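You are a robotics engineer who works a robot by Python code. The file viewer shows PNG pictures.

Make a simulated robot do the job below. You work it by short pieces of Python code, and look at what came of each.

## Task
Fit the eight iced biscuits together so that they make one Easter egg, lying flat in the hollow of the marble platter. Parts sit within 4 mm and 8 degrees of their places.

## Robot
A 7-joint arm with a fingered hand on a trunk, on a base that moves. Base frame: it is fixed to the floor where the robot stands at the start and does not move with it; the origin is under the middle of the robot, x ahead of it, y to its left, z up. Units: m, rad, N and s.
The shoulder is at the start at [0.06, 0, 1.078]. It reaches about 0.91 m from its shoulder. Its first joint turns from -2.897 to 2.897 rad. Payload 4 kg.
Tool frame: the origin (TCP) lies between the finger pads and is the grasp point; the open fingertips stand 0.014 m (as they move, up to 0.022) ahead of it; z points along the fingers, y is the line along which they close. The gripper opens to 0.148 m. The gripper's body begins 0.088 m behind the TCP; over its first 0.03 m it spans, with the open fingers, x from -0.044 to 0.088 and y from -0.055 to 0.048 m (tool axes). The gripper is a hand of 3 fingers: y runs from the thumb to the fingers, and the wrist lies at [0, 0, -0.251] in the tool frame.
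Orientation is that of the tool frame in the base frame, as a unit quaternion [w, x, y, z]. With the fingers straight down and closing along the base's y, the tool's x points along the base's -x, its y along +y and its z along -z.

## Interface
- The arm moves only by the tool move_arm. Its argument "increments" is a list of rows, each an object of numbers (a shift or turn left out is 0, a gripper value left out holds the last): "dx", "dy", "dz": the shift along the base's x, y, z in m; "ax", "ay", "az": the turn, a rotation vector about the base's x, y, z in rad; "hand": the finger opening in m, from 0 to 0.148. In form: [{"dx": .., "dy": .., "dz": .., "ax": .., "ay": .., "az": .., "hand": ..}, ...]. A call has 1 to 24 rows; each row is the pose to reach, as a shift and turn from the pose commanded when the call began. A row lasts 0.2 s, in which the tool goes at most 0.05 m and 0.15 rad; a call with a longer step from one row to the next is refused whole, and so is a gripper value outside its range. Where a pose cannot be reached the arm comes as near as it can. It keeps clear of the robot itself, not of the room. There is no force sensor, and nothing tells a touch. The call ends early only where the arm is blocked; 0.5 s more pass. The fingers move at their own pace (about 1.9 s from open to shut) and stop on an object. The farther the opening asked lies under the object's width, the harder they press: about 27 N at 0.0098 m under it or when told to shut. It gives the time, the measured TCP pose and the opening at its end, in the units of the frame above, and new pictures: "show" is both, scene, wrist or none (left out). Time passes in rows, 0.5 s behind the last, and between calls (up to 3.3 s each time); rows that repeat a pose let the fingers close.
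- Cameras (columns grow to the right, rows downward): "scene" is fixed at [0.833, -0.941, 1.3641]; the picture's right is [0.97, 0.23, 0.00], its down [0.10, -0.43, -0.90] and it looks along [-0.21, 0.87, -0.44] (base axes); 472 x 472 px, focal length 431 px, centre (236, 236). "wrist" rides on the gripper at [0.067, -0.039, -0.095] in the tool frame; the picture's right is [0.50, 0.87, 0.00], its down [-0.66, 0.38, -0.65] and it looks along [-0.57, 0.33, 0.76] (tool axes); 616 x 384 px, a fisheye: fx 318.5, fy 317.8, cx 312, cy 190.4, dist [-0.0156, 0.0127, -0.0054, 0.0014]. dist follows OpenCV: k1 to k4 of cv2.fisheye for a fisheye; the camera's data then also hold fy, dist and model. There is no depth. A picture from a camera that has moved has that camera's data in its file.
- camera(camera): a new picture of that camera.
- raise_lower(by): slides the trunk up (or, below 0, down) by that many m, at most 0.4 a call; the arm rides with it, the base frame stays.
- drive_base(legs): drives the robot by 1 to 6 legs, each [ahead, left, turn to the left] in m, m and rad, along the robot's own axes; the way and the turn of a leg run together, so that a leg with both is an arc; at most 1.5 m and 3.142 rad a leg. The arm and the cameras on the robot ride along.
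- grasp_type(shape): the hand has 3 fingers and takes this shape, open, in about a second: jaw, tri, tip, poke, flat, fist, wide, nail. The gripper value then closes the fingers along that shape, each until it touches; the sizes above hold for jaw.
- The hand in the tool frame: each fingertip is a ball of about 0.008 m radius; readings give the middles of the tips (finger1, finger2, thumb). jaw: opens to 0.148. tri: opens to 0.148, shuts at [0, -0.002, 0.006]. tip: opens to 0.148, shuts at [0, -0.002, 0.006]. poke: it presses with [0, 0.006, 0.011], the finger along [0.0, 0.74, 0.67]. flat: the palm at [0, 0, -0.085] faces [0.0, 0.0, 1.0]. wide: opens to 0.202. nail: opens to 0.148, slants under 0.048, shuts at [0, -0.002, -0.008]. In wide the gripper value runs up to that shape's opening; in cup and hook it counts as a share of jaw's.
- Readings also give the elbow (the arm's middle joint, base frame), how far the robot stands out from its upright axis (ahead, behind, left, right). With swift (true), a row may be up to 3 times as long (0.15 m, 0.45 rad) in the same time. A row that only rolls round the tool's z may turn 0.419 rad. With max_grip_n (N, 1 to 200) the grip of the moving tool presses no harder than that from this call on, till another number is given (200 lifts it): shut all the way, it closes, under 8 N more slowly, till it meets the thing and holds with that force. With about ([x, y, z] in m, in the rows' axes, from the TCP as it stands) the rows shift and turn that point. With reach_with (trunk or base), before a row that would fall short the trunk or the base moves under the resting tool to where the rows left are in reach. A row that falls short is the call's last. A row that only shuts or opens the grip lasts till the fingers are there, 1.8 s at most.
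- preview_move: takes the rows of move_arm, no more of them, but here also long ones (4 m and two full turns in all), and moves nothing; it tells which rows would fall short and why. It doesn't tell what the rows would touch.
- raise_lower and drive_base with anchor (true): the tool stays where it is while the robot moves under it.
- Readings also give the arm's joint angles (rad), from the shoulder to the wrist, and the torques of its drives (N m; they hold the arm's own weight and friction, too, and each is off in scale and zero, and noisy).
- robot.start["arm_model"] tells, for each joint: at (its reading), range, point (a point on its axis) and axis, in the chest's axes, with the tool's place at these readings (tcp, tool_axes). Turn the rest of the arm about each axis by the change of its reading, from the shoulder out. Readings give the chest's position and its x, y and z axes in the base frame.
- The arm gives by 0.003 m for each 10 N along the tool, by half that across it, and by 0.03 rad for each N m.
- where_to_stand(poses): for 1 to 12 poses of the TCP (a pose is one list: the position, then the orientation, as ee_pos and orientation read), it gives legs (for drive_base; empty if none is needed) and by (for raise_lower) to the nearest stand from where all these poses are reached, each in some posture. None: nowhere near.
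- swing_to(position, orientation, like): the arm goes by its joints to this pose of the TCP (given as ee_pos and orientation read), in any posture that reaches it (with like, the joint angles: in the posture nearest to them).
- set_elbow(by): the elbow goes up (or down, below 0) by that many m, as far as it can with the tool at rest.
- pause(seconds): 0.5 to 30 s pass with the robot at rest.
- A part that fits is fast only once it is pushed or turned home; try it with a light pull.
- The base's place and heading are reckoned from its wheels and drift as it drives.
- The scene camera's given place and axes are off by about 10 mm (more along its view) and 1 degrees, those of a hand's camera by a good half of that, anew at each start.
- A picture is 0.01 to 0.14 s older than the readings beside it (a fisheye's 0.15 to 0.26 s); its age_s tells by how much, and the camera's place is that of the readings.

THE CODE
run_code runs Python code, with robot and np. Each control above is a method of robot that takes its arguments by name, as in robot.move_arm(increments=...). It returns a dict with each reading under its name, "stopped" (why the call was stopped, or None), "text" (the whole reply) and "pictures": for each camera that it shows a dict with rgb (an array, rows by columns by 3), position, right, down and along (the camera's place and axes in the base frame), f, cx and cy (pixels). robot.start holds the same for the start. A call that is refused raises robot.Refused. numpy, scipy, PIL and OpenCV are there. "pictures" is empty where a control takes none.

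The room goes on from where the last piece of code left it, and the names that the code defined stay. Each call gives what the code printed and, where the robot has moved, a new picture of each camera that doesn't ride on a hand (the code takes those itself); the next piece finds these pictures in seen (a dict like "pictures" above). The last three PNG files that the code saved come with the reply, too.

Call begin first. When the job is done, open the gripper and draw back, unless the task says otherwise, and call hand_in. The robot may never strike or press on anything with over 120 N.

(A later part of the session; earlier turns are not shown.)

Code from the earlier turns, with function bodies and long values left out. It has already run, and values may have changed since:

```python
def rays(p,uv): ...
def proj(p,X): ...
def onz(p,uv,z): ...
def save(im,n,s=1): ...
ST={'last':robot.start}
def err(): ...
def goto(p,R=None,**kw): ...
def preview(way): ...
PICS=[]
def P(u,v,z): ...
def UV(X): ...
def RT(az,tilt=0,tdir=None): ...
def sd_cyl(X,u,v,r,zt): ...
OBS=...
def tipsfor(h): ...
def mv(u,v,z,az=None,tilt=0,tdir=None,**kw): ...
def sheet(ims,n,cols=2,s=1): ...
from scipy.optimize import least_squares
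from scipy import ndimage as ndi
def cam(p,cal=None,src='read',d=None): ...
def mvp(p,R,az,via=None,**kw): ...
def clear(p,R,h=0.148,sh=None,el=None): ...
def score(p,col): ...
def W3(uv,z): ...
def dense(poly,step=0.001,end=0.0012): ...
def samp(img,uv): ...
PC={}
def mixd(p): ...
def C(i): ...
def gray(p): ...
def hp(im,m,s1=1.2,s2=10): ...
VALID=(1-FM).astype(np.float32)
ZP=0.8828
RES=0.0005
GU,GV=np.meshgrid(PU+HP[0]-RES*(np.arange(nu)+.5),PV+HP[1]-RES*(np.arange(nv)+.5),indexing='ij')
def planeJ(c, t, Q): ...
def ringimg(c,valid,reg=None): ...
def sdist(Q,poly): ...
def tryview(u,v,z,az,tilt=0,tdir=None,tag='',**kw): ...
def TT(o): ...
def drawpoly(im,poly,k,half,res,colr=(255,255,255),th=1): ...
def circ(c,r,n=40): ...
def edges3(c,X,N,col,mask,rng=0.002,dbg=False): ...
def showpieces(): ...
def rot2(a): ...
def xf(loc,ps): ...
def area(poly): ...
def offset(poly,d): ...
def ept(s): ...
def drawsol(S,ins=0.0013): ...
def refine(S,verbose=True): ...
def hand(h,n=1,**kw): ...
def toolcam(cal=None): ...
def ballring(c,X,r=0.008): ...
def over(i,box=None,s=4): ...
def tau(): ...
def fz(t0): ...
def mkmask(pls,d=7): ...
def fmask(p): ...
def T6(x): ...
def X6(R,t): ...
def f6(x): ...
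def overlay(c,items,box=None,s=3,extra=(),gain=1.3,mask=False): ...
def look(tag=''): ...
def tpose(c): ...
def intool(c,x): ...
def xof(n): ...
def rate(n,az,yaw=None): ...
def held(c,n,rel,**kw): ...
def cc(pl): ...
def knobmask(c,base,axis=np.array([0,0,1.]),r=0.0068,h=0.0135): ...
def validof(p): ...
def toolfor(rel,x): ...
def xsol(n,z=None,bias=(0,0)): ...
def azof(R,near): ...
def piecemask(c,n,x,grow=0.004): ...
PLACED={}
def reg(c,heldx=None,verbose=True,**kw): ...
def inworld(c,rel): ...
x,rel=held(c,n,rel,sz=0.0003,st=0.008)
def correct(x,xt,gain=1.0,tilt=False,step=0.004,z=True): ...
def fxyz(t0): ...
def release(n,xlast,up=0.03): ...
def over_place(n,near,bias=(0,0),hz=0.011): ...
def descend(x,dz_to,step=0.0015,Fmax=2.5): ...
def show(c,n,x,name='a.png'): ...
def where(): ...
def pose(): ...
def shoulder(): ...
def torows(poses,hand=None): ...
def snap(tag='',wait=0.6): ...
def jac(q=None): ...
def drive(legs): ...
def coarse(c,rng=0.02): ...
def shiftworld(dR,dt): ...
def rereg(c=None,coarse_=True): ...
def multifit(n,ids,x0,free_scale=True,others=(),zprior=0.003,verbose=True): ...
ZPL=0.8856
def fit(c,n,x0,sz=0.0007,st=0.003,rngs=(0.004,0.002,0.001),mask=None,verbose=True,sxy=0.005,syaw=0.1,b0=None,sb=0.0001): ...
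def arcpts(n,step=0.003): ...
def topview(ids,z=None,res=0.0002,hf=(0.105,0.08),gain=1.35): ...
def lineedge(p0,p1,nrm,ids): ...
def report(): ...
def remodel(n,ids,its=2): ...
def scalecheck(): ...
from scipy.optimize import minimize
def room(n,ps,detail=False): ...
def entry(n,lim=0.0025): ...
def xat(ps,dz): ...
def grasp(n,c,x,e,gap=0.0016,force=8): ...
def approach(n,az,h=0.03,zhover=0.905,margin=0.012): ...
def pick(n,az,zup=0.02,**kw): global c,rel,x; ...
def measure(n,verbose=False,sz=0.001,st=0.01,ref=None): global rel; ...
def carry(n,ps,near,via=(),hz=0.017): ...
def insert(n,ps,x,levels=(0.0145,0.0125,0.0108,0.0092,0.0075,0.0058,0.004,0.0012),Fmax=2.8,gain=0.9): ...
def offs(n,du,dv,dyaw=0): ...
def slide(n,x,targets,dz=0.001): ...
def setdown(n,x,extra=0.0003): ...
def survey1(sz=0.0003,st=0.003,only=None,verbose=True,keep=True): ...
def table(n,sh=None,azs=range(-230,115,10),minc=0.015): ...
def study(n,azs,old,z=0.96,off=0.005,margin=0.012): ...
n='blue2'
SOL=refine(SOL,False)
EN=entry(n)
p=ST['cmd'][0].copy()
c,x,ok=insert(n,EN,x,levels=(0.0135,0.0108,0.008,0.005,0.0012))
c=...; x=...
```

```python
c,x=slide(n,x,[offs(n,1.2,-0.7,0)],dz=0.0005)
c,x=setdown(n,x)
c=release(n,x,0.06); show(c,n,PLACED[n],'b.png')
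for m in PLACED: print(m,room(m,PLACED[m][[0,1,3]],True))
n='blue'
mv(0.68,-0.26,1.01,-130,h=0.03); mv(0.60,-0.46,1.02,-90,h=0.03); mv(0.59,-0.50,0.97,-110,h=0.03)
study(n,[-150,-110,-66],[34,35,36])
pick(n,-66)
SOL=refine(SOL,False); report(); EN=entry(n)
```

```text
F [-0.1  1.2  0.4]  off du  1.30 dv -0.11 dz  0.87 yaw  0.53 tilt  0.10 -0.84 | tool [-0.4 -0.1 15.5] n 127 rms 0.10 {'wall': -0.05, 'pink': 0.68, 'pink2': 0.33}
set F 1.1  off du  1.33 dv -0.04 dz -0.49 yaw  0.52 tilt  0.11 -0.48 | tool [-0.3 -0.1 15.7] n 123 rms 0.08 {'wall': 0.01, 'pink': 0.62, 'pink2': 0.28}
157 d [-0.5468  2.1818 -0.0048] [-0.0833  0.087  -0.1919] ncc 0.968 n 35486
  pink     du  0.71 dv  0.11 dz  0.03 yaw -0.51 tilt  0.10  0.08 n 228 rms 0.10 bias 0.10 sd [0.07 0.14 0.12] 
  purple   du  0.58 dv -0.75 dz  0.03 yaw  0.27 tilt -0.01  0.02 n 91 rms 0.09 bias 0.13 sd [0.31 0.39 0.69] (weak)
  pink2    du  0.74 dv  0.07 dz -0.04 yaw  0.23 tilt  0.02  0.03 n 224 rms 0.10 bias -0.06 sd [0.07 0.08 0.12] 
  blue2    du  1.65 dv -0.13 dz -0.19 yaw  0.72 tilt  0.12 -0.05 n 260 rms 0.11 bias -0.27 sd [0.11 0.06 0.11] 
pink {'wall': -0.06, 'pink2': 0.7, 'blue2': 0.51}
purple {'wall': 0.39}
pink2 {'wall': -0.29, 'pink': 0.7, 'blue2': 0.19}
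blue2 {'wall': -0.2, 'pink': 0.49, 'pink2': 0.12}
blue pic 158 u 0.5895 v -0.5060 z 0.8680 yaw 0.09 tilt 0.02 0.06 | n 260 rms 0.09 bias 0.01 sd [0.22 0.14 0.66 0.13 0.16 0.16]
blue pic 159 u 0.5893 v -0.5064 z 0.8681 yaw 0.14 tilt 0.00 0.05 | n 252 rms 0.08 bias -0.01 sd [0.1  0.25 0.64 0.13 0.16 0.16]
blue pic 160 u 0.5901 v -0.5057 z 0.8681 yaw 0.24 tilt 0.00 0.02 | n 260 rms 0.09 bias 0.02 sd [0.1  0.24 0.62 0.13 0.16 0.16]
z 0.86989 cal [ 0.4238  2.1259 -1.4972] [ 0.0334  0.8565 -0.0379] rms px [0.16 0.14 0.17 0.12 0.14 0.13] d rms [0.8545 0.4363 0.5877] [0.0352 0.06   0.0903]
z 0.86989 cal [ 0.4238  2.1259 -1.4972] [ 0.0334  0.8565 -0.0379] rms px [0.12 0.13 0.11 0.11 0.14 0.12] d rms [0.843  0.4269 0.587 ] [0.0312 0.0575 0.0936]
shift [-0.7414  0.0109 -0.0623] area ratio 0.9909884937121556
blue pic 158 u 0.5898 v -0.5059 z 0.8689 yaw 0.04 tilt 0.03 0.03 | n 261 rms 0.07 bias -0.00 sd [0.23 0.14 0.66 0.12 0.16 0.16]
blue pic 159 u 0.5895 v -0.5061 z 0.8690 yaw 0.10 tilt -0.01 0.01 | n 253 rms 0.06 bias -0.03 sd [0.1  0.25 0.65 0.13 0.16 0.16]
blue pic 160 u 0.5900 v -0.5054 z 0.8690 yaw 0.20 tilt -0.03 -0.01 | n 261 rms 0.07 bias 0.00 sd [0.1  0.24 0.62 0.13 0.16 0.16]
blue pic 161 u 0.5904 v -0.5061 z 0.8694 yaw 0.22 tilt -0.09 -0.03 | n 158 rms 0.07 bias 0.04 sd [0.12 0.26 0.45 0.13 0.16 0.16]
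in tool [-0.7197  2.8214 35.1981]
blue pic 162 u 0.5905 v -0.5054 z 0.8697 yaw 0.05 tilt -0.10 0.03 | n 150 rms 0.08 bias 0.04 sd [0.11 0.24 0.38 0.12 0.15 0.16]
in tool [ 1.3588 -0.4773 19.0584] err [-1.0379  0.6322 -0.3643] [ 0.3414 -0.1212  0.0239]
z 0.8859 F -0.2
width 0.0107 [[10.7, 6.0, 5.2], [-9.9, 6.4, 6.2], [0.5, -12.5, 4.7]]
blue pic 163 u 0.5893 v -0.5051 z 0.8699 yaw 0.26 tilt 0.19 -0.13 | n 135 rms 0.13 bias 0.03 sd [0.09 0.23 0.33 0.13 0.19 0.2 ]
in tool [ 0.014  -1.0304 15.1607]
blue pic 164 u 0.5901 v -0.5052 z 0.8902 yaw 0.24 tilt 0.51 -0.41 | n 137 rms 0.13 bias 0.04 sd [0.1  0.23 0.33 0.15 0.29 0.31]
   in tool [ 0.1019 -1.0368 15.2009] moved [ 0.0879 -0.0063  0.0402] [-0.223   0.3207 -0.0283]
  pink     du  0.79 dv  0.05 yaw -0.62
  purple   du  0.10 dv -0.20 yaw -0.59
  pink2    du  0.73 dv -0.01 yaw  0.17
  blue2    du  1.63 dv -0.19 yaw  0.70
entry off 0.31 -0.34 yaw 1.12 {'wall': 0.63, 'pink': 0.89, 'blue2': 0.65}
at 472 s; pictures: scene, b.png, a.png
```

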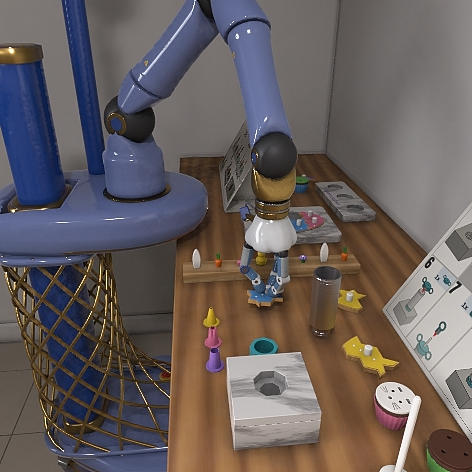

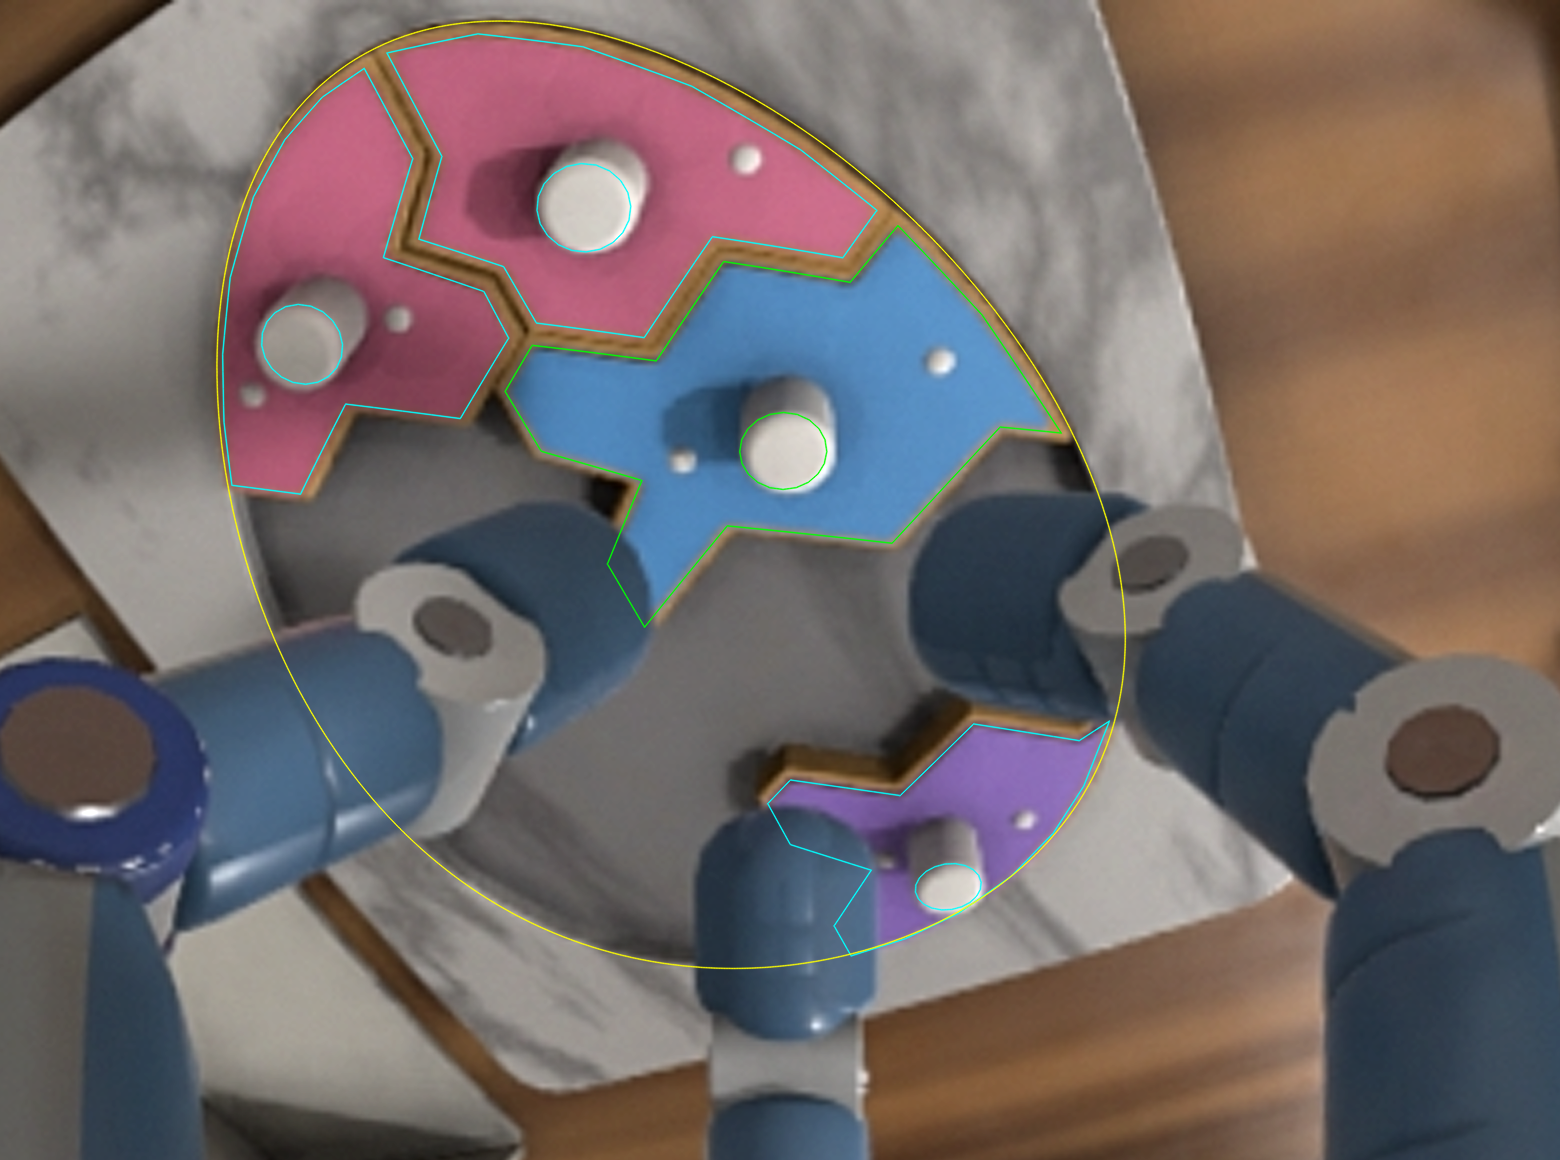

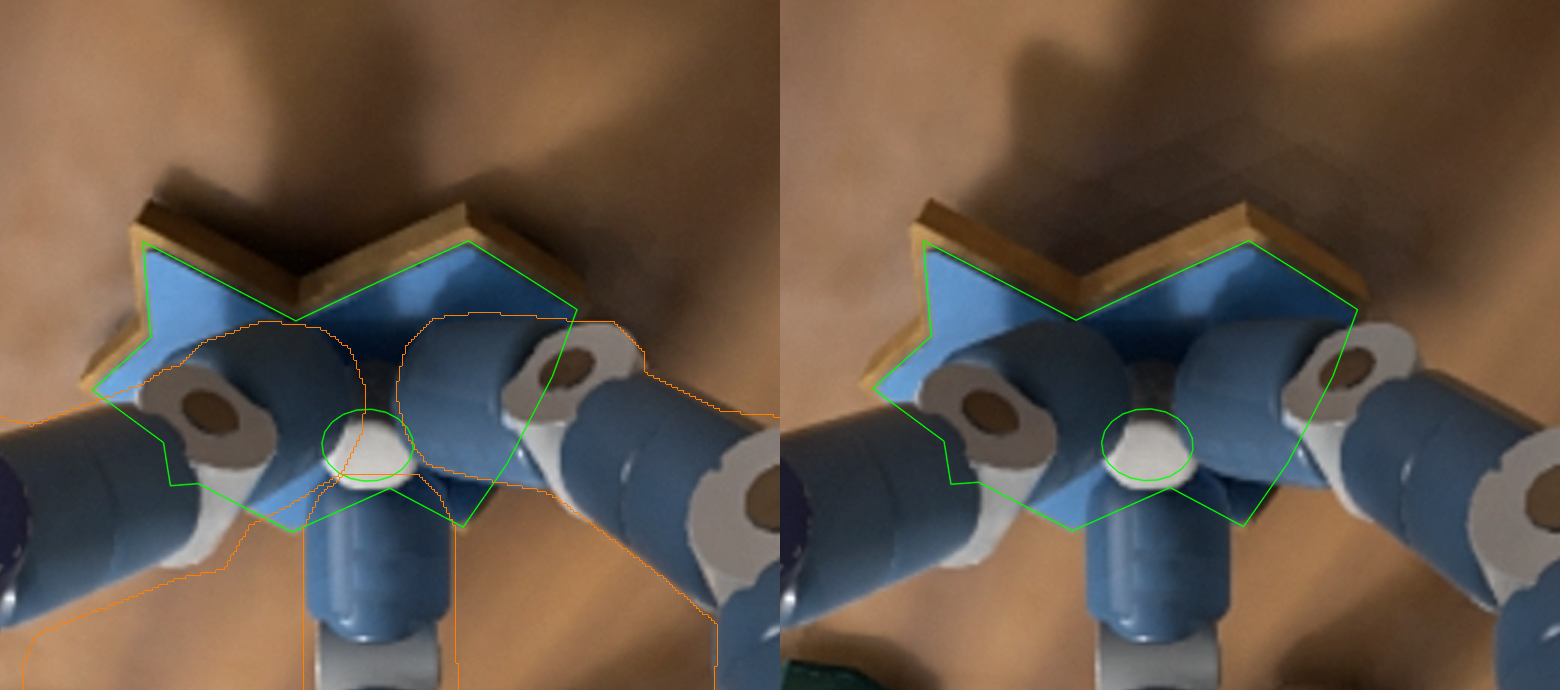

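```python
_e3=edges3
import inspect
def edges3(c,X,N,col,mask,rng=0.002,dbg=False):
    g=np.median(np.linalg.norm(X-c['position'],axis=1))/318
    wd=max(0.0009,1.8*g); s=np.arange(-rng-wd-0.001,rng+wd+1e-6,0.0001)
    uv=proj(c,X[:,None,:]+N[:,None,:]*s[None,:,None]); pr=samp(score(c,col),uv); mk=samp(mask.astype(np.float32),uv)
    bad=(mk>0)|~((uv[...,0]>2)&(uv[...,0]<613)&(uv[...,1]>2)&(uv[...,1]<381))
    ok=~bad.any(1)
    if ok.sum()<5: return np.zeros((0,2)),np.zeros(0,int)
    lev=np.percentile(pr[ok][:,0],60); rim=-0.24 if col=='blue' else 0.0
    if lev-rim<0.08: return np.zeros((0,2)),np.zeros(0,int)
    th=(lev+rim)/2; out=[];idx=[]
    for i in range(len(X)):
        f=pr[i]; ks=np.where((f[:-1]>=th)&(f[1:]<th))[0]
        if not len(ks): continue
        k=ks[np.argmin(abs(s[ks]))]
        if abs(s[k])>rng: continue
        w=abs(s-s[k])<wd
        if bad[i][w].any() or f[w].max()<th+0.2*(lev-rim) or f[w].min()>th-0.15*(lev-rim): continue
        t=(f[k]-th)/(f[k]-f[k+1]); out.append(uv[i,k]*(1-t)+uv[i,k+1]*t); idx.append(i)
    return np.array(out).reshape(-1,2),np.array(idx,int)
PLACED['blue2']=fit(C(157),'blue2',PLACED['blue2']*[1,1,0,1,0,0]+[0,0,ZPL,0,0,0],sz=0.0003,rngs=(0.001,0.001)); report()
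def entry(n,lim=0.003,starts=((0,0,0),(-2,0,2),(-2,0,-2),(2,0,2),(2,0,-2))):
    s0=SOL[n]; out=[]
    def f(y):
        r=room(n,s0+y*[1e-3,1e-3,0.02])*1e3; return 0.15*np.log(np.exp(-(r-r.min())/0.15).sum())-r.min()+0.01*(y@y)+max(0,np.hypot(y[0],y[1])-lim*1e3)**2
    for y0 in starts:
        y0=np.array(y0,float); r=minimize(f,y0,method='Nelder-Mead',options=dict(initial_simplex=y0+np.vstack([np.zeros(3),np.eye(3)*0.5]),xatol=0.02,fatol=0.002)); out.append((r.fun,r.x))
    y=min(out,key=lambda a:a[0])[1]
    ps=s0+y*[1e-3,1e-3,0.02]; print('entry off %.2f %.2f yaw %.2f'%(y[0],y[1],np.degrees(y[2]*0.02)),room(n,ps,True)); return ps
EN=entry(n)
p=ST['cmd'][0].copy(); p[2]=0.98; goto(p,step=0.02)
c,x=carry(n,EN,3,via=[(0.62,-0.40,0.98,-66),(0.68,-0.26,0.98,-20),(0.70,-0.18,0.96,3)])
c=cam(PICS[c['id']],src='cmd'); show(c,n,x)
```

```text
blue2 pic 157 u 0.7200 v -0.2030 z 0.8855 yaw -94.45 tilt 0.13 -0.01 | n 251 rms 0.11 bias -0.13 sd [0.11 0.06 0.25 0.12 0.16 0.16]
  pink     du  0.79 dv  0.05 yaw -0.62
  purple   du  0.10 dv -0.20 yaw -0.59
  pink2    du  0.73 dv -0.01 yaw  0.17
  blue2    du  1.64 dv -0.21 yaw  0.70
entry off 0.31 -0.35 yaw 1.15 {'wall': 0.64, 'pink': 0.89, 'blue2': 0.66}
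165 d [-1.3949  1.2428 -0.1937] [ 0.0455  0.0474 -0.0226] ncc 0.802 n 16783
  off du -0.33 dv  1.10 dz 16.67 yaw  1.12 tilt  0.47 -0.47 | tool [-0.2 -1.1 15.3] n 133 rms 0.07 {'wall': -0.47, 'pink': 1.18, 'blue2': 1.2}
at 481 s; pictures: scene, a.png
```

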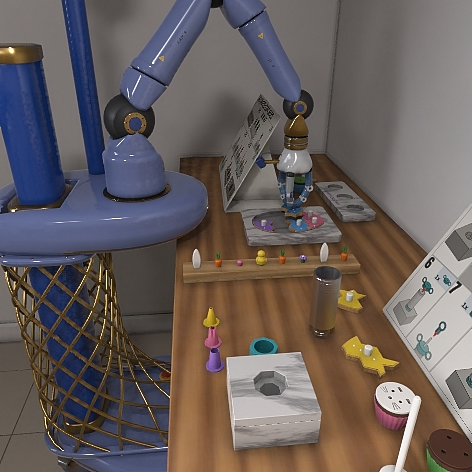

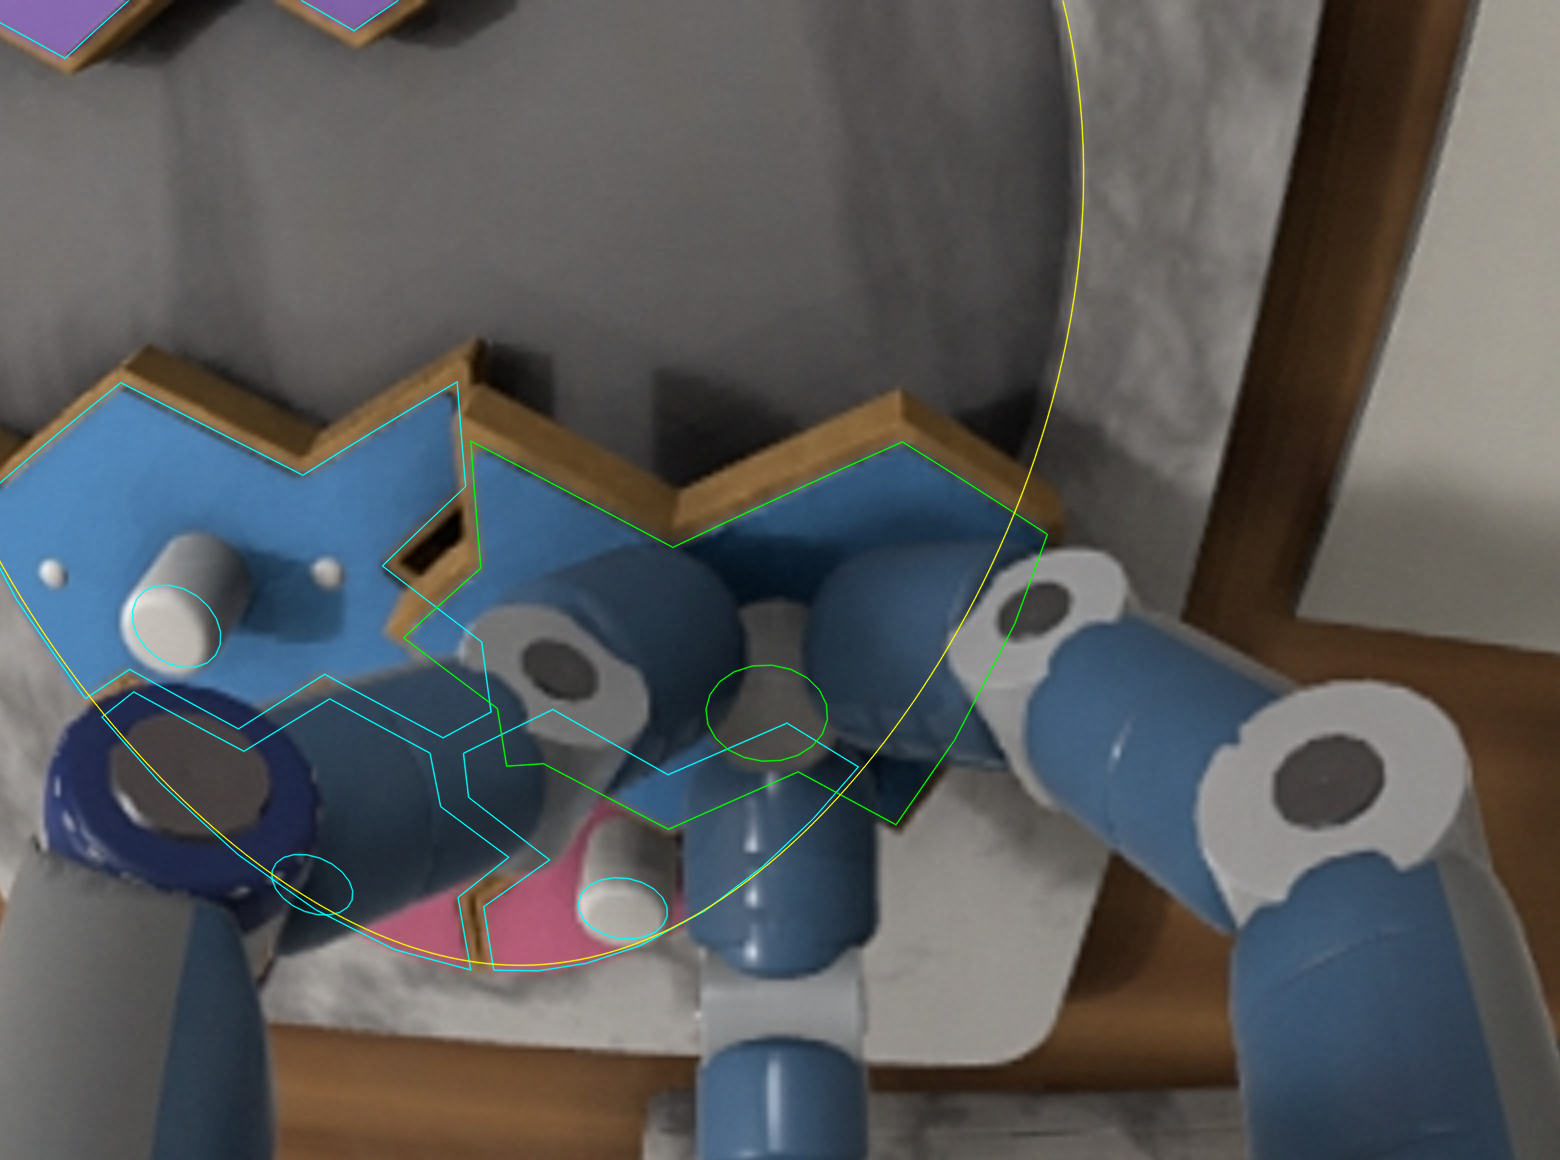

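```python
def align(i,refg,refm,valid=None,d0=None,sp=0.001,sr=0.003,s1s=(3,2,1.3,1.3,1.3,1.3),verbose=False):
    p=PICS[i]; valid=VALID if valid is None else valid
    d0=mixd(p) if d0 is None else d0; d=p.get('d',d0).copy()
    W=np.diag(1/np.array([sp]*3+[sr]*3)**2); p['H']=W
    for s1 in s1s:
        c=cam(p,src='cmd',d=d); g,m=ringimg(c,valid); m&=refm
        a=hp(g,m,s1,max(8,3*s1)); b=hp(refg,m,s1,max(8,3*s1)); me=ndi.binary_erosion(m,iterations=2)
        if me.sum()<1500: print('too little of the platter in',i); return None
        gr,gc=np.gradient((a+b)/2); gu,gv=-gr[me]/RES,-gc[me]/RES
        Q=W3(np.stack([GU[me],GV[me]],1),ZP); Ju,Jv=planeJ(c,p['cmd'][0]+d[:3],Q)
        A=gu[:,None]*Ju+gv[:,None]*Jv; r=(a-b)[me]; sg=1.4826*np.median(abs(r))+1e-4
        w=1/(1+(r/(2.5*sg))**2)/sg**2/60
        Hm=A.T@(A*w[:,None]); H=Hm+W; d=d+np.linalg.solve(H,A.T@(r*w)-W@(d-d0))*1.1
    p['d']=d; p['H']=Hm/6+W; ncc=np.corrcoef(a[me],b[me])[0,1]
    if verbose: print(i,'d',d[:3]*1000,np.degrees(d[3:]),'ncc %.3f n %d'%(ncc,me.sum()))
    return ncc
def reg2(c,heldx,verbose=False):
    c=reg(c,heldx,verbose=verbose); p=PICS[c['id']]; d0=p['d'].copy(); Lc=np.linalg.cholesky(p['H']).T
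    mk=fmask(c)|piecemask(c,*heldx)
    for o,y in PLACED.items(): mk=mk|knobmask(c,T6(y)[1])
    E=[]
    for m,y in PLACED.items():
        if m==heldx[0]: continue
        y=y.copy(); y[2]=ZPL; y[4:]=0; R,t=T6(y); pts,ns,ix=dense(PC[m]['loc'],0.0007); X=pts@R[:,:2].T+t; N=ns@R[:,:2].T
        uv,idx=edges3(c,X,N,PC[m]['col'],mk,0.001)
        if len(uv)>10: E.append((m,uv,X[idx],N[idx],np.linalg.norm(X[idx]-c['position'],axis=1)/318))
    if not E: return c
    def f(d,sp=False):
        cc_=cam(p,src='cmd',d=d); r=[(((onz(cc_,uv,ZPL)-X)*N).sum(1)-PC[m].get('b0',0.0001))/(g*0.9) for m,uv,X,N,g in E]
        if sp: return r
        r=np.concatenate(r); r=np.sign(r)*0.7*np.sqrt(2*(np.sqrt(1+(r/0.7)**2)-1)); return np.r_[r,Lc@(d-d0)]
    s=least_squares(f,d0,x_scale=[1e-3]*3+[0.005]*3); p['d']=s.x
    t0_=T6(heldx[1])[1]; sh=(s.x-d0)[:3]+np.cross((s.x-d0)[3:],t0_-p['cmd'][0]); ST['nb']=UV(sh)*1e3
    if verbose: print('   neighbours',{e[0]:len(e[1]) for e in E},'shift',ST['nb'].round(2))
    return cam(p,src='cmd')
def measure(n,verbose=False,sz=0.001,st=0.01):
    global rel
    c=look('place'); ST['nb']=np.zeros(3); c=reg2(c,(n,inworld(c,rel)),verbose=verbose); x0=inworld(c,rel); x0[4:]*=0.7
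    x=fit(c,n,x0,sz=sz,st=st,rngs=(0.0015,0.001,0.001),verbose=False,mask=fmask(c)); r=intool(c,x); rel=r; f=ST['fit']
    print('  off du %5.2f dv %5.2f dz %5.2f yaw %5.2f tilt %5.2f %5.2f'%(*((x-xsol(n))[:3]*1000),(np.degrees(x[3]-SOL[n][2])+180)%360-180,*np.degrees(x[4:6])),'| tool',(r[1]*1000).round(1),'nb',ST['nb'].round(1),'n',len(f['uv']),room(n,x[[0,1,3]],True))
    return c,x
c,x=measure(n,True)
c,x,ok=insert(n,EN,x,levels=(0.0148,0.013,0.0114,0.0098,0.0083,0.0068,0.0052,0.0035,0.0012)); show(c,n,x)
```

```text
166 d [-1.439   1.2048 -0.0961] [ 0.0429  0.0365 -0.0236] ncc 0.800 n 16746
   neighbours {'pink': 37, 'purple': 31, 'pink2': 30, 'blue2': 99} shift [-0.19 -0.08  0.04]
  off du -0.58 dv  0.99 dz 16.82 yaw  1.18 tilt  0.68 -0.55 | tool [-0.2 -1.1 15.3] nb [-0.2 -0.1  0. ] n 132 {'wall': -0.28, 'pink': 1.43, 'blue2': 0.97}
14.8 F  0.0  off du  0.29 dv -0.23 dz 14.65 yaw  1.16 tilt  0.62 -0.68 | tool [-0.2 -1.1 15.3] nb [-0.2 -0.1  0. ] n 133 {'wall': 0.53, 'pink': 0.96, 'blue2': 0.73}
13.0 F -0.4  off du  0.39 dv -0.13 dz 13.22 yaw  1.44 tilt -0.01 -0.99 | tool [-0.3 -1.1 15.5] nb [-0.2 -0.1  0. ] n 136 {'wall': 0.34, 'pink': 0.88, 'blue2': 0.95}
11.4 F -0.6  off du  0.50 dv -0.05 dz 10.85 yaw  1.43 tilt -0.08 -0.86 | tool [-0.3 -1.1 15.5] nb [-0.2 -0.   0.1] n 137 {'wall': 0.24, 'pink': 0.82, 'blue2': 1.02}
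 9.8 F -0.1  off du  0.30 dv -1.09 dz  9.82 yaw  1.23 tilt -0.69 -0.61 | tool [-0.2 -1.3 15.3] nb [-0.2 -0.   0.1] n 135 {'wall': 1.32, 'pink': 0.5, 'blue2': 0.04}
 8.3 F  0.3  off du -0.59 dv -0.85 dz  8.61 yaw  1.18 tilt -0.80 -0.54 | tool [-0.2 -1.2 15.3] nb [-0.2 -0.   0.1] n 135 {'wall': 1.43, 'pink': 1.4, 'blue2': -0.32}
 6.8 F -0.1  off du  0.67 dv  0.29 dz  6.74 yaw  1.20 tilt -0.83 -0.37 | tool [-0.2 -1.2 15.3] nb [-0.2 -0.   0.1] n 133 {'wall': -0.1, 'pink': 0.71, 'blue2': 1.22}
 5.2 F  0.2  off du -0.33 dv -0.50 dz  5.52 yaw  1.20 tilt -0.83 -0.31 | tool [-0.2 -1.2 15.3] nb [-0.2 -0.   0.2] n 133 {'wall': 1.0, 'pink': 1.34, 'blue2': 0.12}
 3.5 F -0.4  off du  0.82 dv -0.45 dz  3.31 yaw  1.18 tilt -0.79 -0.40 | tool [-0.2 -1.2 15.3] nb [-0.2  0.   0.1] n 134 {'wall': 0.53, 'pink': 0.39, 'blue2': 0.63}
 1.2 F -0.1  off du  0.89 dv -1.00 dz  1.19 yaw  0.04 tilt -0.05  0.24 | tool [-0.2 -1.  15.3] nb [-0.1  0.   0.1] n 132 {'wall': 1.22, 'pink': 0.21, 'blue2': 0.12}
at 493 s; pictures: scene, a.png
```

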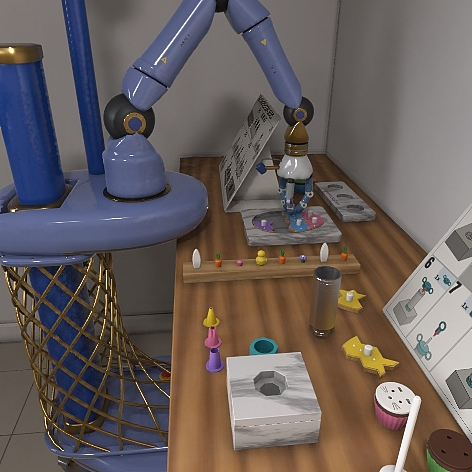

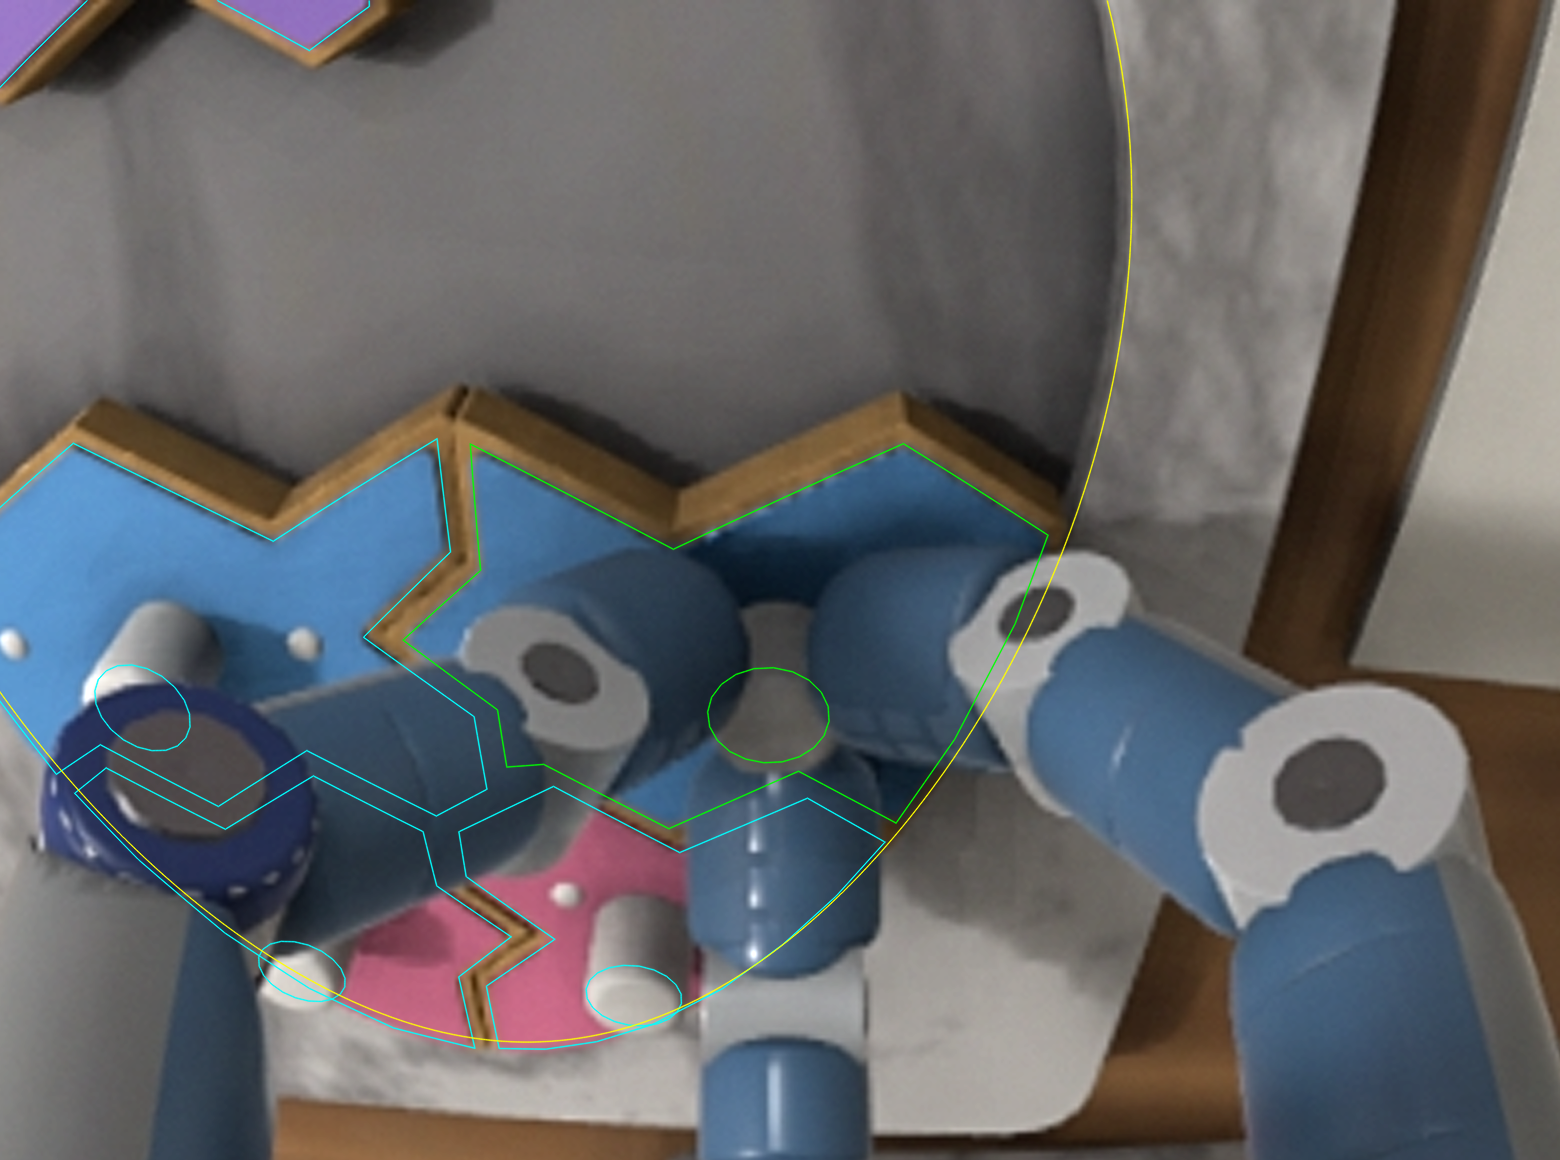

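```python
c,x=slide(n,x,[offs(n,1.4,-0.2,0)],dz=0.0005)
c,x=setdown(n,x)
c=release(n,x,0.06)
mv(0.70,-0.20,1.0,-40,h=0.03); mv(0.70,-0.24,1.02,-110,h=0.03); mv(0.73,-0.20,1.02,-180,h=0.03); hand(0.148,2)
mvp(P(0.72,-0.19,1.02),RT(-180,25),-180); c=survey1()
for m in PLACED: print(m,room(m,PLACED[m][[0,1,3]],True))
im=topview([c['id']]); save(im,'a.png',1.2)
```

```text
F [ 0.2 -0.6 -0.6]  off du  1.10 dv -0.02 dz -0.02 yaw -0.02 tilt -0.12 -0.19 | tool [-0.3 -1.1 15.3] nb [-0.2  0.   0.1] n 134 {'wall': 0.24, 'pink': 0.55, 'blue2': 0.94}
set F 0.1  off du  1.09 dv -0.03 dz  0.03 yaw -0.02 tilt -0.15 -0.29 | tool [-0.3 -1.1 15.2] nb [-0.2  0.   0.1] n 134 {'wall': 0.25, 'pink': 0.56, 'blue2': 0.92}
178 d [-2.2304  0.8923  0.1729] [ 0.0805  0.0893 -0.1325] ncc 0.977 n 16005
  pink     du  0.76 dv  0.12 dz  0.05 yaw -0.23 tilt -0.02 -0.03 n 118 rms 0.09 bias 0.13 sd [0.22 0.11 0.22] 
  pink2    du  0.20 dv  0.35 dz  0.02 yaw  1.33 tilt -0.02 -0.01 n 38 rms 0.11 bias 0.07 sd [0.77 0.46 1.62] (weak)
  blue2    du  1.75 dv -0.41 dz -0.15 yaw  0.85 tilt -0.03 -0.11 n 192 rms 0.13 bias -0.14 sd [0.14 0.13 0.12] 
  blue     du  1.15 dv  0.00 dz -0.07 yaw  0.02 tilt -0.01 -0.05 n 231 rms 0.08 bias 0.00 sd [0.13 0.05 0.12] 
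179 d [-0.2648  0.9961  1.0862] [-0.1856  0.1009  0.1292] ncc 0.988 n 57811
  pink     du  0.84 dv  0.07 dz -0.02 yaw -0.55 tilt -0.00  0.00 n 228 rms 0.09 bias 0.06 sd [0.07 0.08 0.16] 
  purple   du  0.08 dv -0.18 dz  0.00 yaw -0.49 tilt  0.01  0.02 n 241 rms 0.12 bias 0.14 sd [0.15 0.08 0.18] 
  pink2    du  0.78 dv -0.04 dz -0.05 yaw  0.13 tilt  0.00  0.00 n 222 rms 0.09 bias -0.10 sd [0.07 0.07 0.16] 
  blue2    du  1.58 dv -0.35 dz -0.07 yaw  0.88 tilt  0.01 -0.02 n 306 rms 0.09 bias -0.17 sd [0.06 0.06 0.12] 
  blue     du  1.06 dv  0.05 dz  0.04 yaw -0.06 tilt  0.03  0.02 n 234 rms 0.12 bias -0.00 sd [0.07 0.09 0.16] 
pink {'wall': -0.14, 'pink2': 0.8, 'blue2': 0.75, 'blue': 0.7}
purple {'wall': 0.45}
pink2 {'wall': -0.36, 'pink': 0.8, 'blue2': 0.29}
blue2 {'wall': -0.39, 'pink': 0.74, 'pink2': 0.21, 'blue': 1.12}
blue {'wall': 0.19, 'pink': 0.68, 'blue2': 1.14}
at 511 s; pictures: scene, a.png
```

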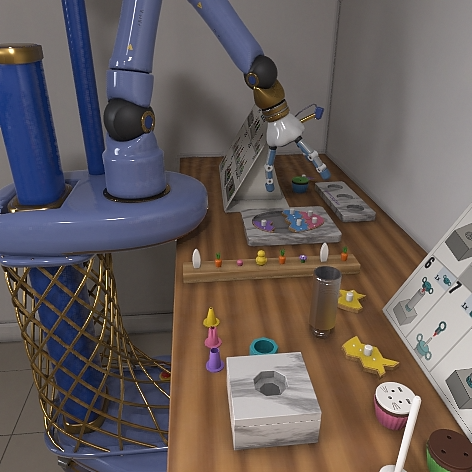

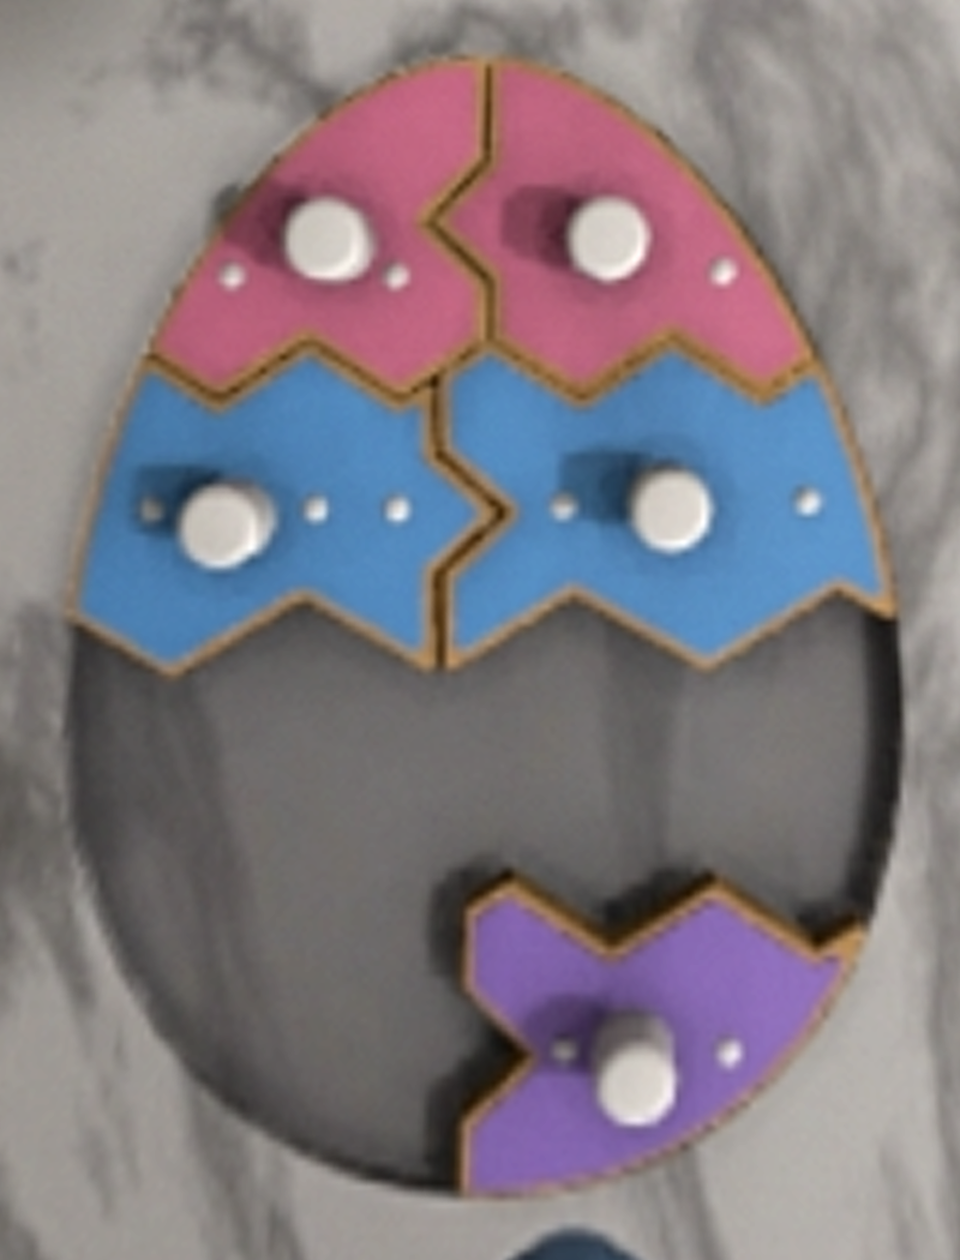

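```python
keepP={k:v.copy() for k,v in PLACED.items()}
tg={'yellow':offs('yellow',1.2,-0.5,0.3),'yellow2':offs('yellow2',1.4,0.5,0),'purple2':offs('purple2',-0.4,0.4,0)}
for od in [('yellow','yellow2','purple2'),('yellow2','yellow','purple2')]:
    print(od)
    for m in od:
        print(m,end=' '); entry(m); PLACED[m]=xat(tg[m],0); print('     final',room(m,tg[m],True))
    PLACED.clear(); PLACED.update({k:v.copy() for k,v in keepP.items()})
```

```text
('yellow', 'yellow2', 'purple2')
yellow entry off 0.86 0.82 yaw 0.01 {'wall': 1.04, 'purple': 1.05, 'blue2': 1.07}
     final {'wall': -0.22, 'purple': 1.55, 'blue2': 1.39}
yellow2 entry off 0.78 -0.32 yaw 0.21 {'wall': 0.68, 'purple': 1.2, 'blue2': 0.74, 'blue': 1.07, 'yellow': 0.62}
     final {'wall': -0.12, 'purple': 1.34, 'blue2': -0.09, 'blue': 0.52, 'yellow': 1.24}
purple2 entry off 0.74 0.07 yaw -0.31 {'wall': 0.82, 'purple': 0.93, 'yellow2': 0.88}
     final {'wall': -0.23, 'purple': 0.98, 'yellow2': 2.1}
('yellow2', 'yellow', 'purple2')
yellow2 entry off 0.48 -0.74 yaw 0.37 {'wall': 1.08, 'purple': 0.93, 'blue2': 1.12, 'blue': 1.11}
     final {'wall': -0.12, 'purple': 1.34, 'blue2': -0.09, 'blue': 0.52}
yellow entry off 1.28 0.34 yaw 0.29 {'wall': 0.61, 'purple': 1.64, 'blue2': 0.92, 'yellow2': 0.69}
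     final {'wall': -0.22, 'purple': 1.55, 'blue2': 1.39, 'yellow2': 1.24}
purple2 entry off 0.74 0.07 yaw -0.31 {'wall': 0.82, 'purple': 0.93, 'yellow2': 0.88}
     final {'wall': -0.23, 'purple': 0.98, 'yellow2': 2.1}
at 511 s; pictures: none, as the robot has not moved
```

```python
tc=toolcam()
for nm,px,azf,side in [('left knee',(126,188),np.array([0,-1.,0]),1),('right knee',(471,187),np.array([0.866,0.5,0]),1)]:
    nrm=np.cross(azf,[0,0,1.]); nrm*=np.sign(nrm@tc['position']); d=rays(tc,[px])[0]
    X=tc['position']+d*((0.009-tc['position']@nrm)/(d@nrm)); print(nm,'radial',X@azf,'z',X[2])
mvp(P(0.70,-0.24,1.04),RT(-160),-160); hand(0.03,2)
n='yellow2'; ids=[]
mv(0.68,-0.50,1.04,-150,h=0.03)
for (u,v,z,az) in [(0.715,-0.655,1.03,-155),(0.70,-0.65,1.03,-185),(0.725,-0.685,1.03,-125)]:
    try: mv(u,v,z,az,h=0.03,step=0.025); c=look(n); ids.append(c['id']); fit(c,n,xof(n),sz=0.003); print(err(),ST['last']['joint angles'],ST['last']['chest position'])
    except RuntimeError as e: print(e)
sheet([overlay(C(i),[(n,xof(n),(0,255,0))],(60,0,460,250),2,extra=[(W3(circ((0.669,-0.596),0.02),0.985),(255,0,0))]) for i in ids],'a.png')
```

```text
left knee radial 0.053600420713865594 z -0.04360444629438398
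right knee radial 0.05175968259172117 z -0.04267717429150023
yellow2 pic 180 u 0.7272 v -0.6639 z 0.8688 yaw 0.27 tilt 0.07 -0.00 | n 343 rms 0.14 bias -0.08 sd [0.16 0.12 0.63 0.11 0.17 0.17]
(array([-1.9176,  0.404 , -1.1624]), array([-0.1821, -0.3707, -0.1265])) [0.553, 1.045, -0.81, 0.89, 0.688, 1.415, 0.496] [0.3061, -0.0793, 1.1542]
yellow2 pic 181 u 0.7273 v -0.6638 z 0.8677 yaw 0.21 tilt 0.03 0.02 | n 253 rms 0.14 bias -0.01 sd [0.19 0.07 0.82 0.14 0.17 0.17]
(array([-0.6125,  1.2219, -0.6624]), array([-0.2718, -0.3109,  0.1232])) [0.503, 1.018, -0.883, 1.004, 0.735, 1.389, 0.948] [0.306, -0.0792, 1.1542]
clearance {'reach': np.float64(0.001)}
at 522 s; pictures: scene, a.png
```

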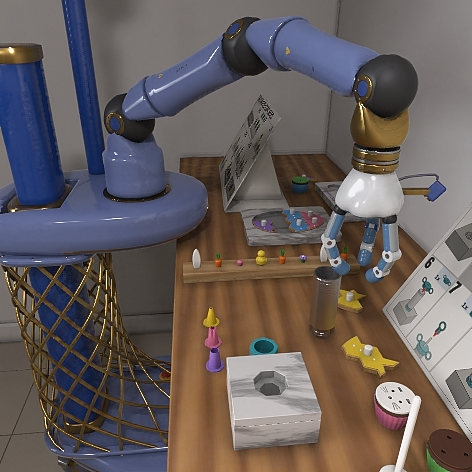

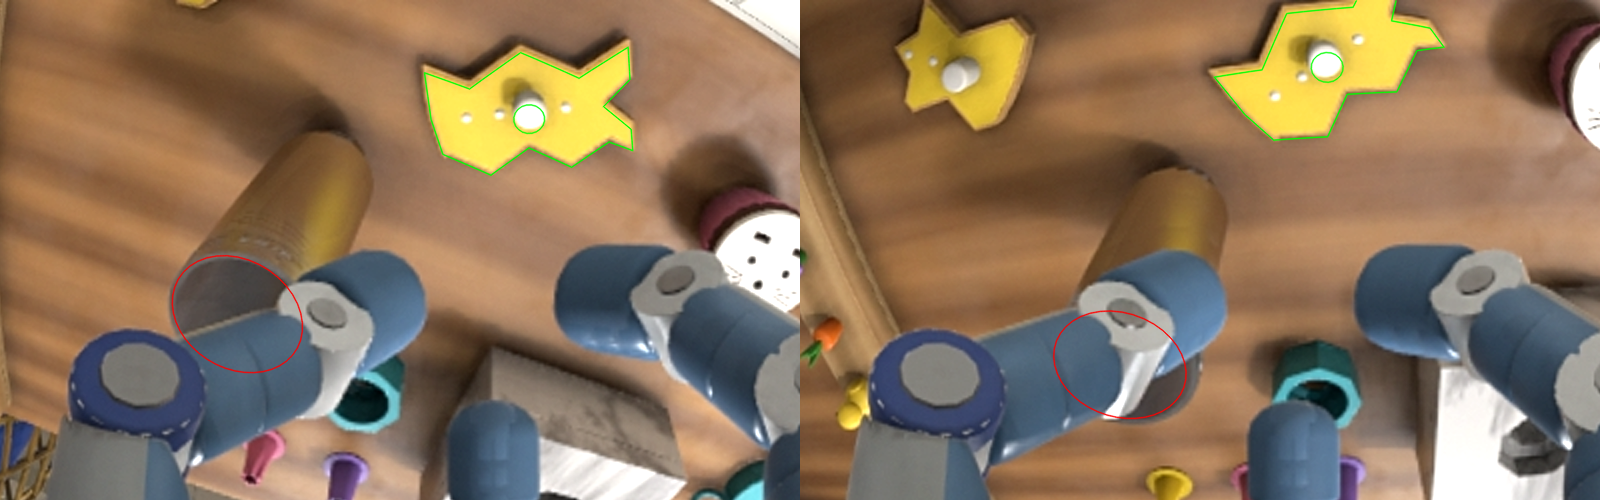

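```python
def hand_spheres(h):
    S=[]; bul=0.003+0.021*min(1,(0.148-h)/0.118)
    for t in tipsfor(h):
        d=t.copy(); d[2]=0; d/=np.linalg.norm(d); b=d*0.036+np.array([0,0,-0.088])
        for s in np.linspace(0,1,9):
            S.append([*(b+(t-b)*s+d*bul*np.sin(np.pi*s)),0.009 if s==1 else 0.013])
    for z,r in [(-0.11,0.05),(-0.14,0.045),(-0.18,0.038),(-0.215,0.042),(-0.251,0.052)]: S.append([0,0,z,r])
    S+= [[0.072,-0.042,-0.103,0.028],[0.055,-0.032,-0.125,0.02]]
    return np.array(S)
OBS['barrel']=lambda X:sd_cyl(X,0.669,-0.598,0.023,0.988)
remodel(n,ids+[40,41])
for i in ids: x=fit(C(i),n,xof(n),sz=0.01)
k=PC[n]['pose']
for az in [-150,-158,-165]:
    print(az,rate(n,az))
    for z in [1.03,0.99,0.95,0.92,0.886]: print('   ',z,{a:round(b,3) for a,b in clear(P(k[0]+0.001,k[1],z),RT(az),0.03).items() if b<0.05})
print(preview([(P(k[0],k[1],z),RT(-158)) for z in (1.03,0.95,0.885)]))
```

```text
z 0.86989 cal [ 0.4238  2.1259 -1.4972] [ 0.0334  0.8565 -0.0379] rms px [0.17 0.15 0.13 0.21] d rms [1.1675 0.3015 0.5532] [0.1649 0.0848 0.114 ]
z 0.86989 cal [ 0.4238  2.1259 -1.4972] [ 0.0334  0.8565 -0.0379] rms px [0.12 0.11 0.12 0.21] d rms [1.1956 0.2876 0.6106] [0.1858 0.0853 0.1313]
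shift [-1.2319 -0.4026 -0.0537] area ratio 0.9916794745447739
yellow2 pic 180 u 0.7273 v -0.6638 z 0.8695 yaw 0.24 tilt 0.02 -0.00 | n 341 rms 0.10 bias -0.06 sd [0.16 0.12 0.63 0.11 0.17 0.17]
yellow2 pic 181 u 0.7276 v -0.6638 z 0.8689 yaw 0.10 tilt 0.01 0.00 | n 254 rms 0.10 bias -0.04 sd [0.19 0.07 0.83 0.14 0.17 0.17]
-150 (np.int64(195), np.float64(0.06554619713273452), np.float64(0.14818966181383217), np.float64(9.235799911215054))
    1.03 {'reach': np.float64(0.015)}
    0.99 {'barrel': 0.031, 'reach': np.float64(0.022)}
    0.95 {'barrel': 0.023, 'reach': np.float64(0.026)}
    0.92 {'card2': 0.05, 'barrel': 0.023, 'block': 0.042, 'table': 0.044, 'reach': np.float64(0.028)}
    0.886 {'card2': 0.033, 'barrel': 0.016, 'block': 0.037, 'table': 0.01, 'reach': np.float64(0.028)}
-158 (np.int64(189), np.float64(0.07294933249528121), np.float64(0.15199605866918553), np.float64(7.393513937457665))
    1.03 {'reach': np.float64(0.015)}
    0.99 {'barrel': 0.035, 'reach': np.float64(0.022)}
    0.95 {'barrel': 0.031, 'reach': np.float64(0.026)}
    0.92 {'card2': 0.045, 'barrel': 0.027, 'block': 0.039, 'table': 0.044, 'reach': np.float64(0.028)}
    0.886 {'card2': 0.029, 'barrel': 0.016, 'block': 0.034, 'table': 0.01, 'reach': np.float64(0.028)}
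-165 (np.int64(178), np.float64(0.0777558442878755), np.float64(0.15708249950767794), np.float64(5.685139278117948))
    1.03 {'reach': np.float64(0.015)}
    0.99 {'barrel': 0.039, 'reach': np.float64(0.022)}
    0.95 {'barrel': 0.037, 'reach': np.float64(0.026)}
    0.92 {'card2': 0.043, 'barrel': 0.027, 'block': 0.037, 'table': 0.044, 'reach': np.float64(0.028)}
    0.886 {'card2': 0.026, 'barrel': 0.016, 'block': 0.032, 'table': 0.01, 'reach': np.float64(0.028)}
every row is in reach
fingertips at the last pose, as now bent (base frame): [[0.929, -0.381, 0.88], [0.891, -0.389, 0.88], [0.902, -0.352, 0.88]]
at 522 s; pictures: scene
```

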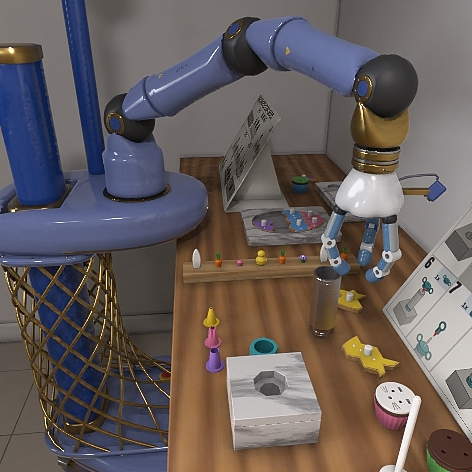

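```python
PC[n]['pose']=np.array([0.7272,-0.6640,0.002]); k=PC[n]['pose']
mv(k[0],k[1]-0.002,1.025,-158,h=0.03,step=0.015); print(err())
mv(k[0],k[1]-0.002,0.96,-158,h=0.03,step=0.01); print(err(),ST['last']['chest position'])
mv(k[0],k[1]-0.001,0.915,-158,h=0.03,step=0.01,tmargin=0.01); print(err())
c=look(n); x=fit(c,n,xof(n)); print(intool(c,x)[1]*1e3)
s=robot.camera(camera='scene')['pictures']['scene']['rgb']; save(s[150:420,250:470],'a.png',4); save(c['rgb'],'b.png',2)
```

```text
(array([-1.539 ,  1.283 , -1.3624]), array([-0.2521,  0.2039,  0.1152]))
(array([-2.0378, -0.0175, -0.8624]), array([-0.2158, -0.138 , -0.0107])) [0.3047, -0.0789, 1.1511]
(array([-1.4974,  0.743 , -2.4624]), array([-0.2158, -0.138 , -0.0107]))
yellow2 pic 182 u 0.7279 v -0.6640 z 0.8698 yaw -0.04 tilt 0.06 0.00 | n 212 rms 0.12 bias -0.14 sd [0.16 0.08 0.29 0.1  0.16 0.15]
[ 1.293  -0.3613 44.088 ]
at 527 s; pictures: scene, a.png, b.png
```

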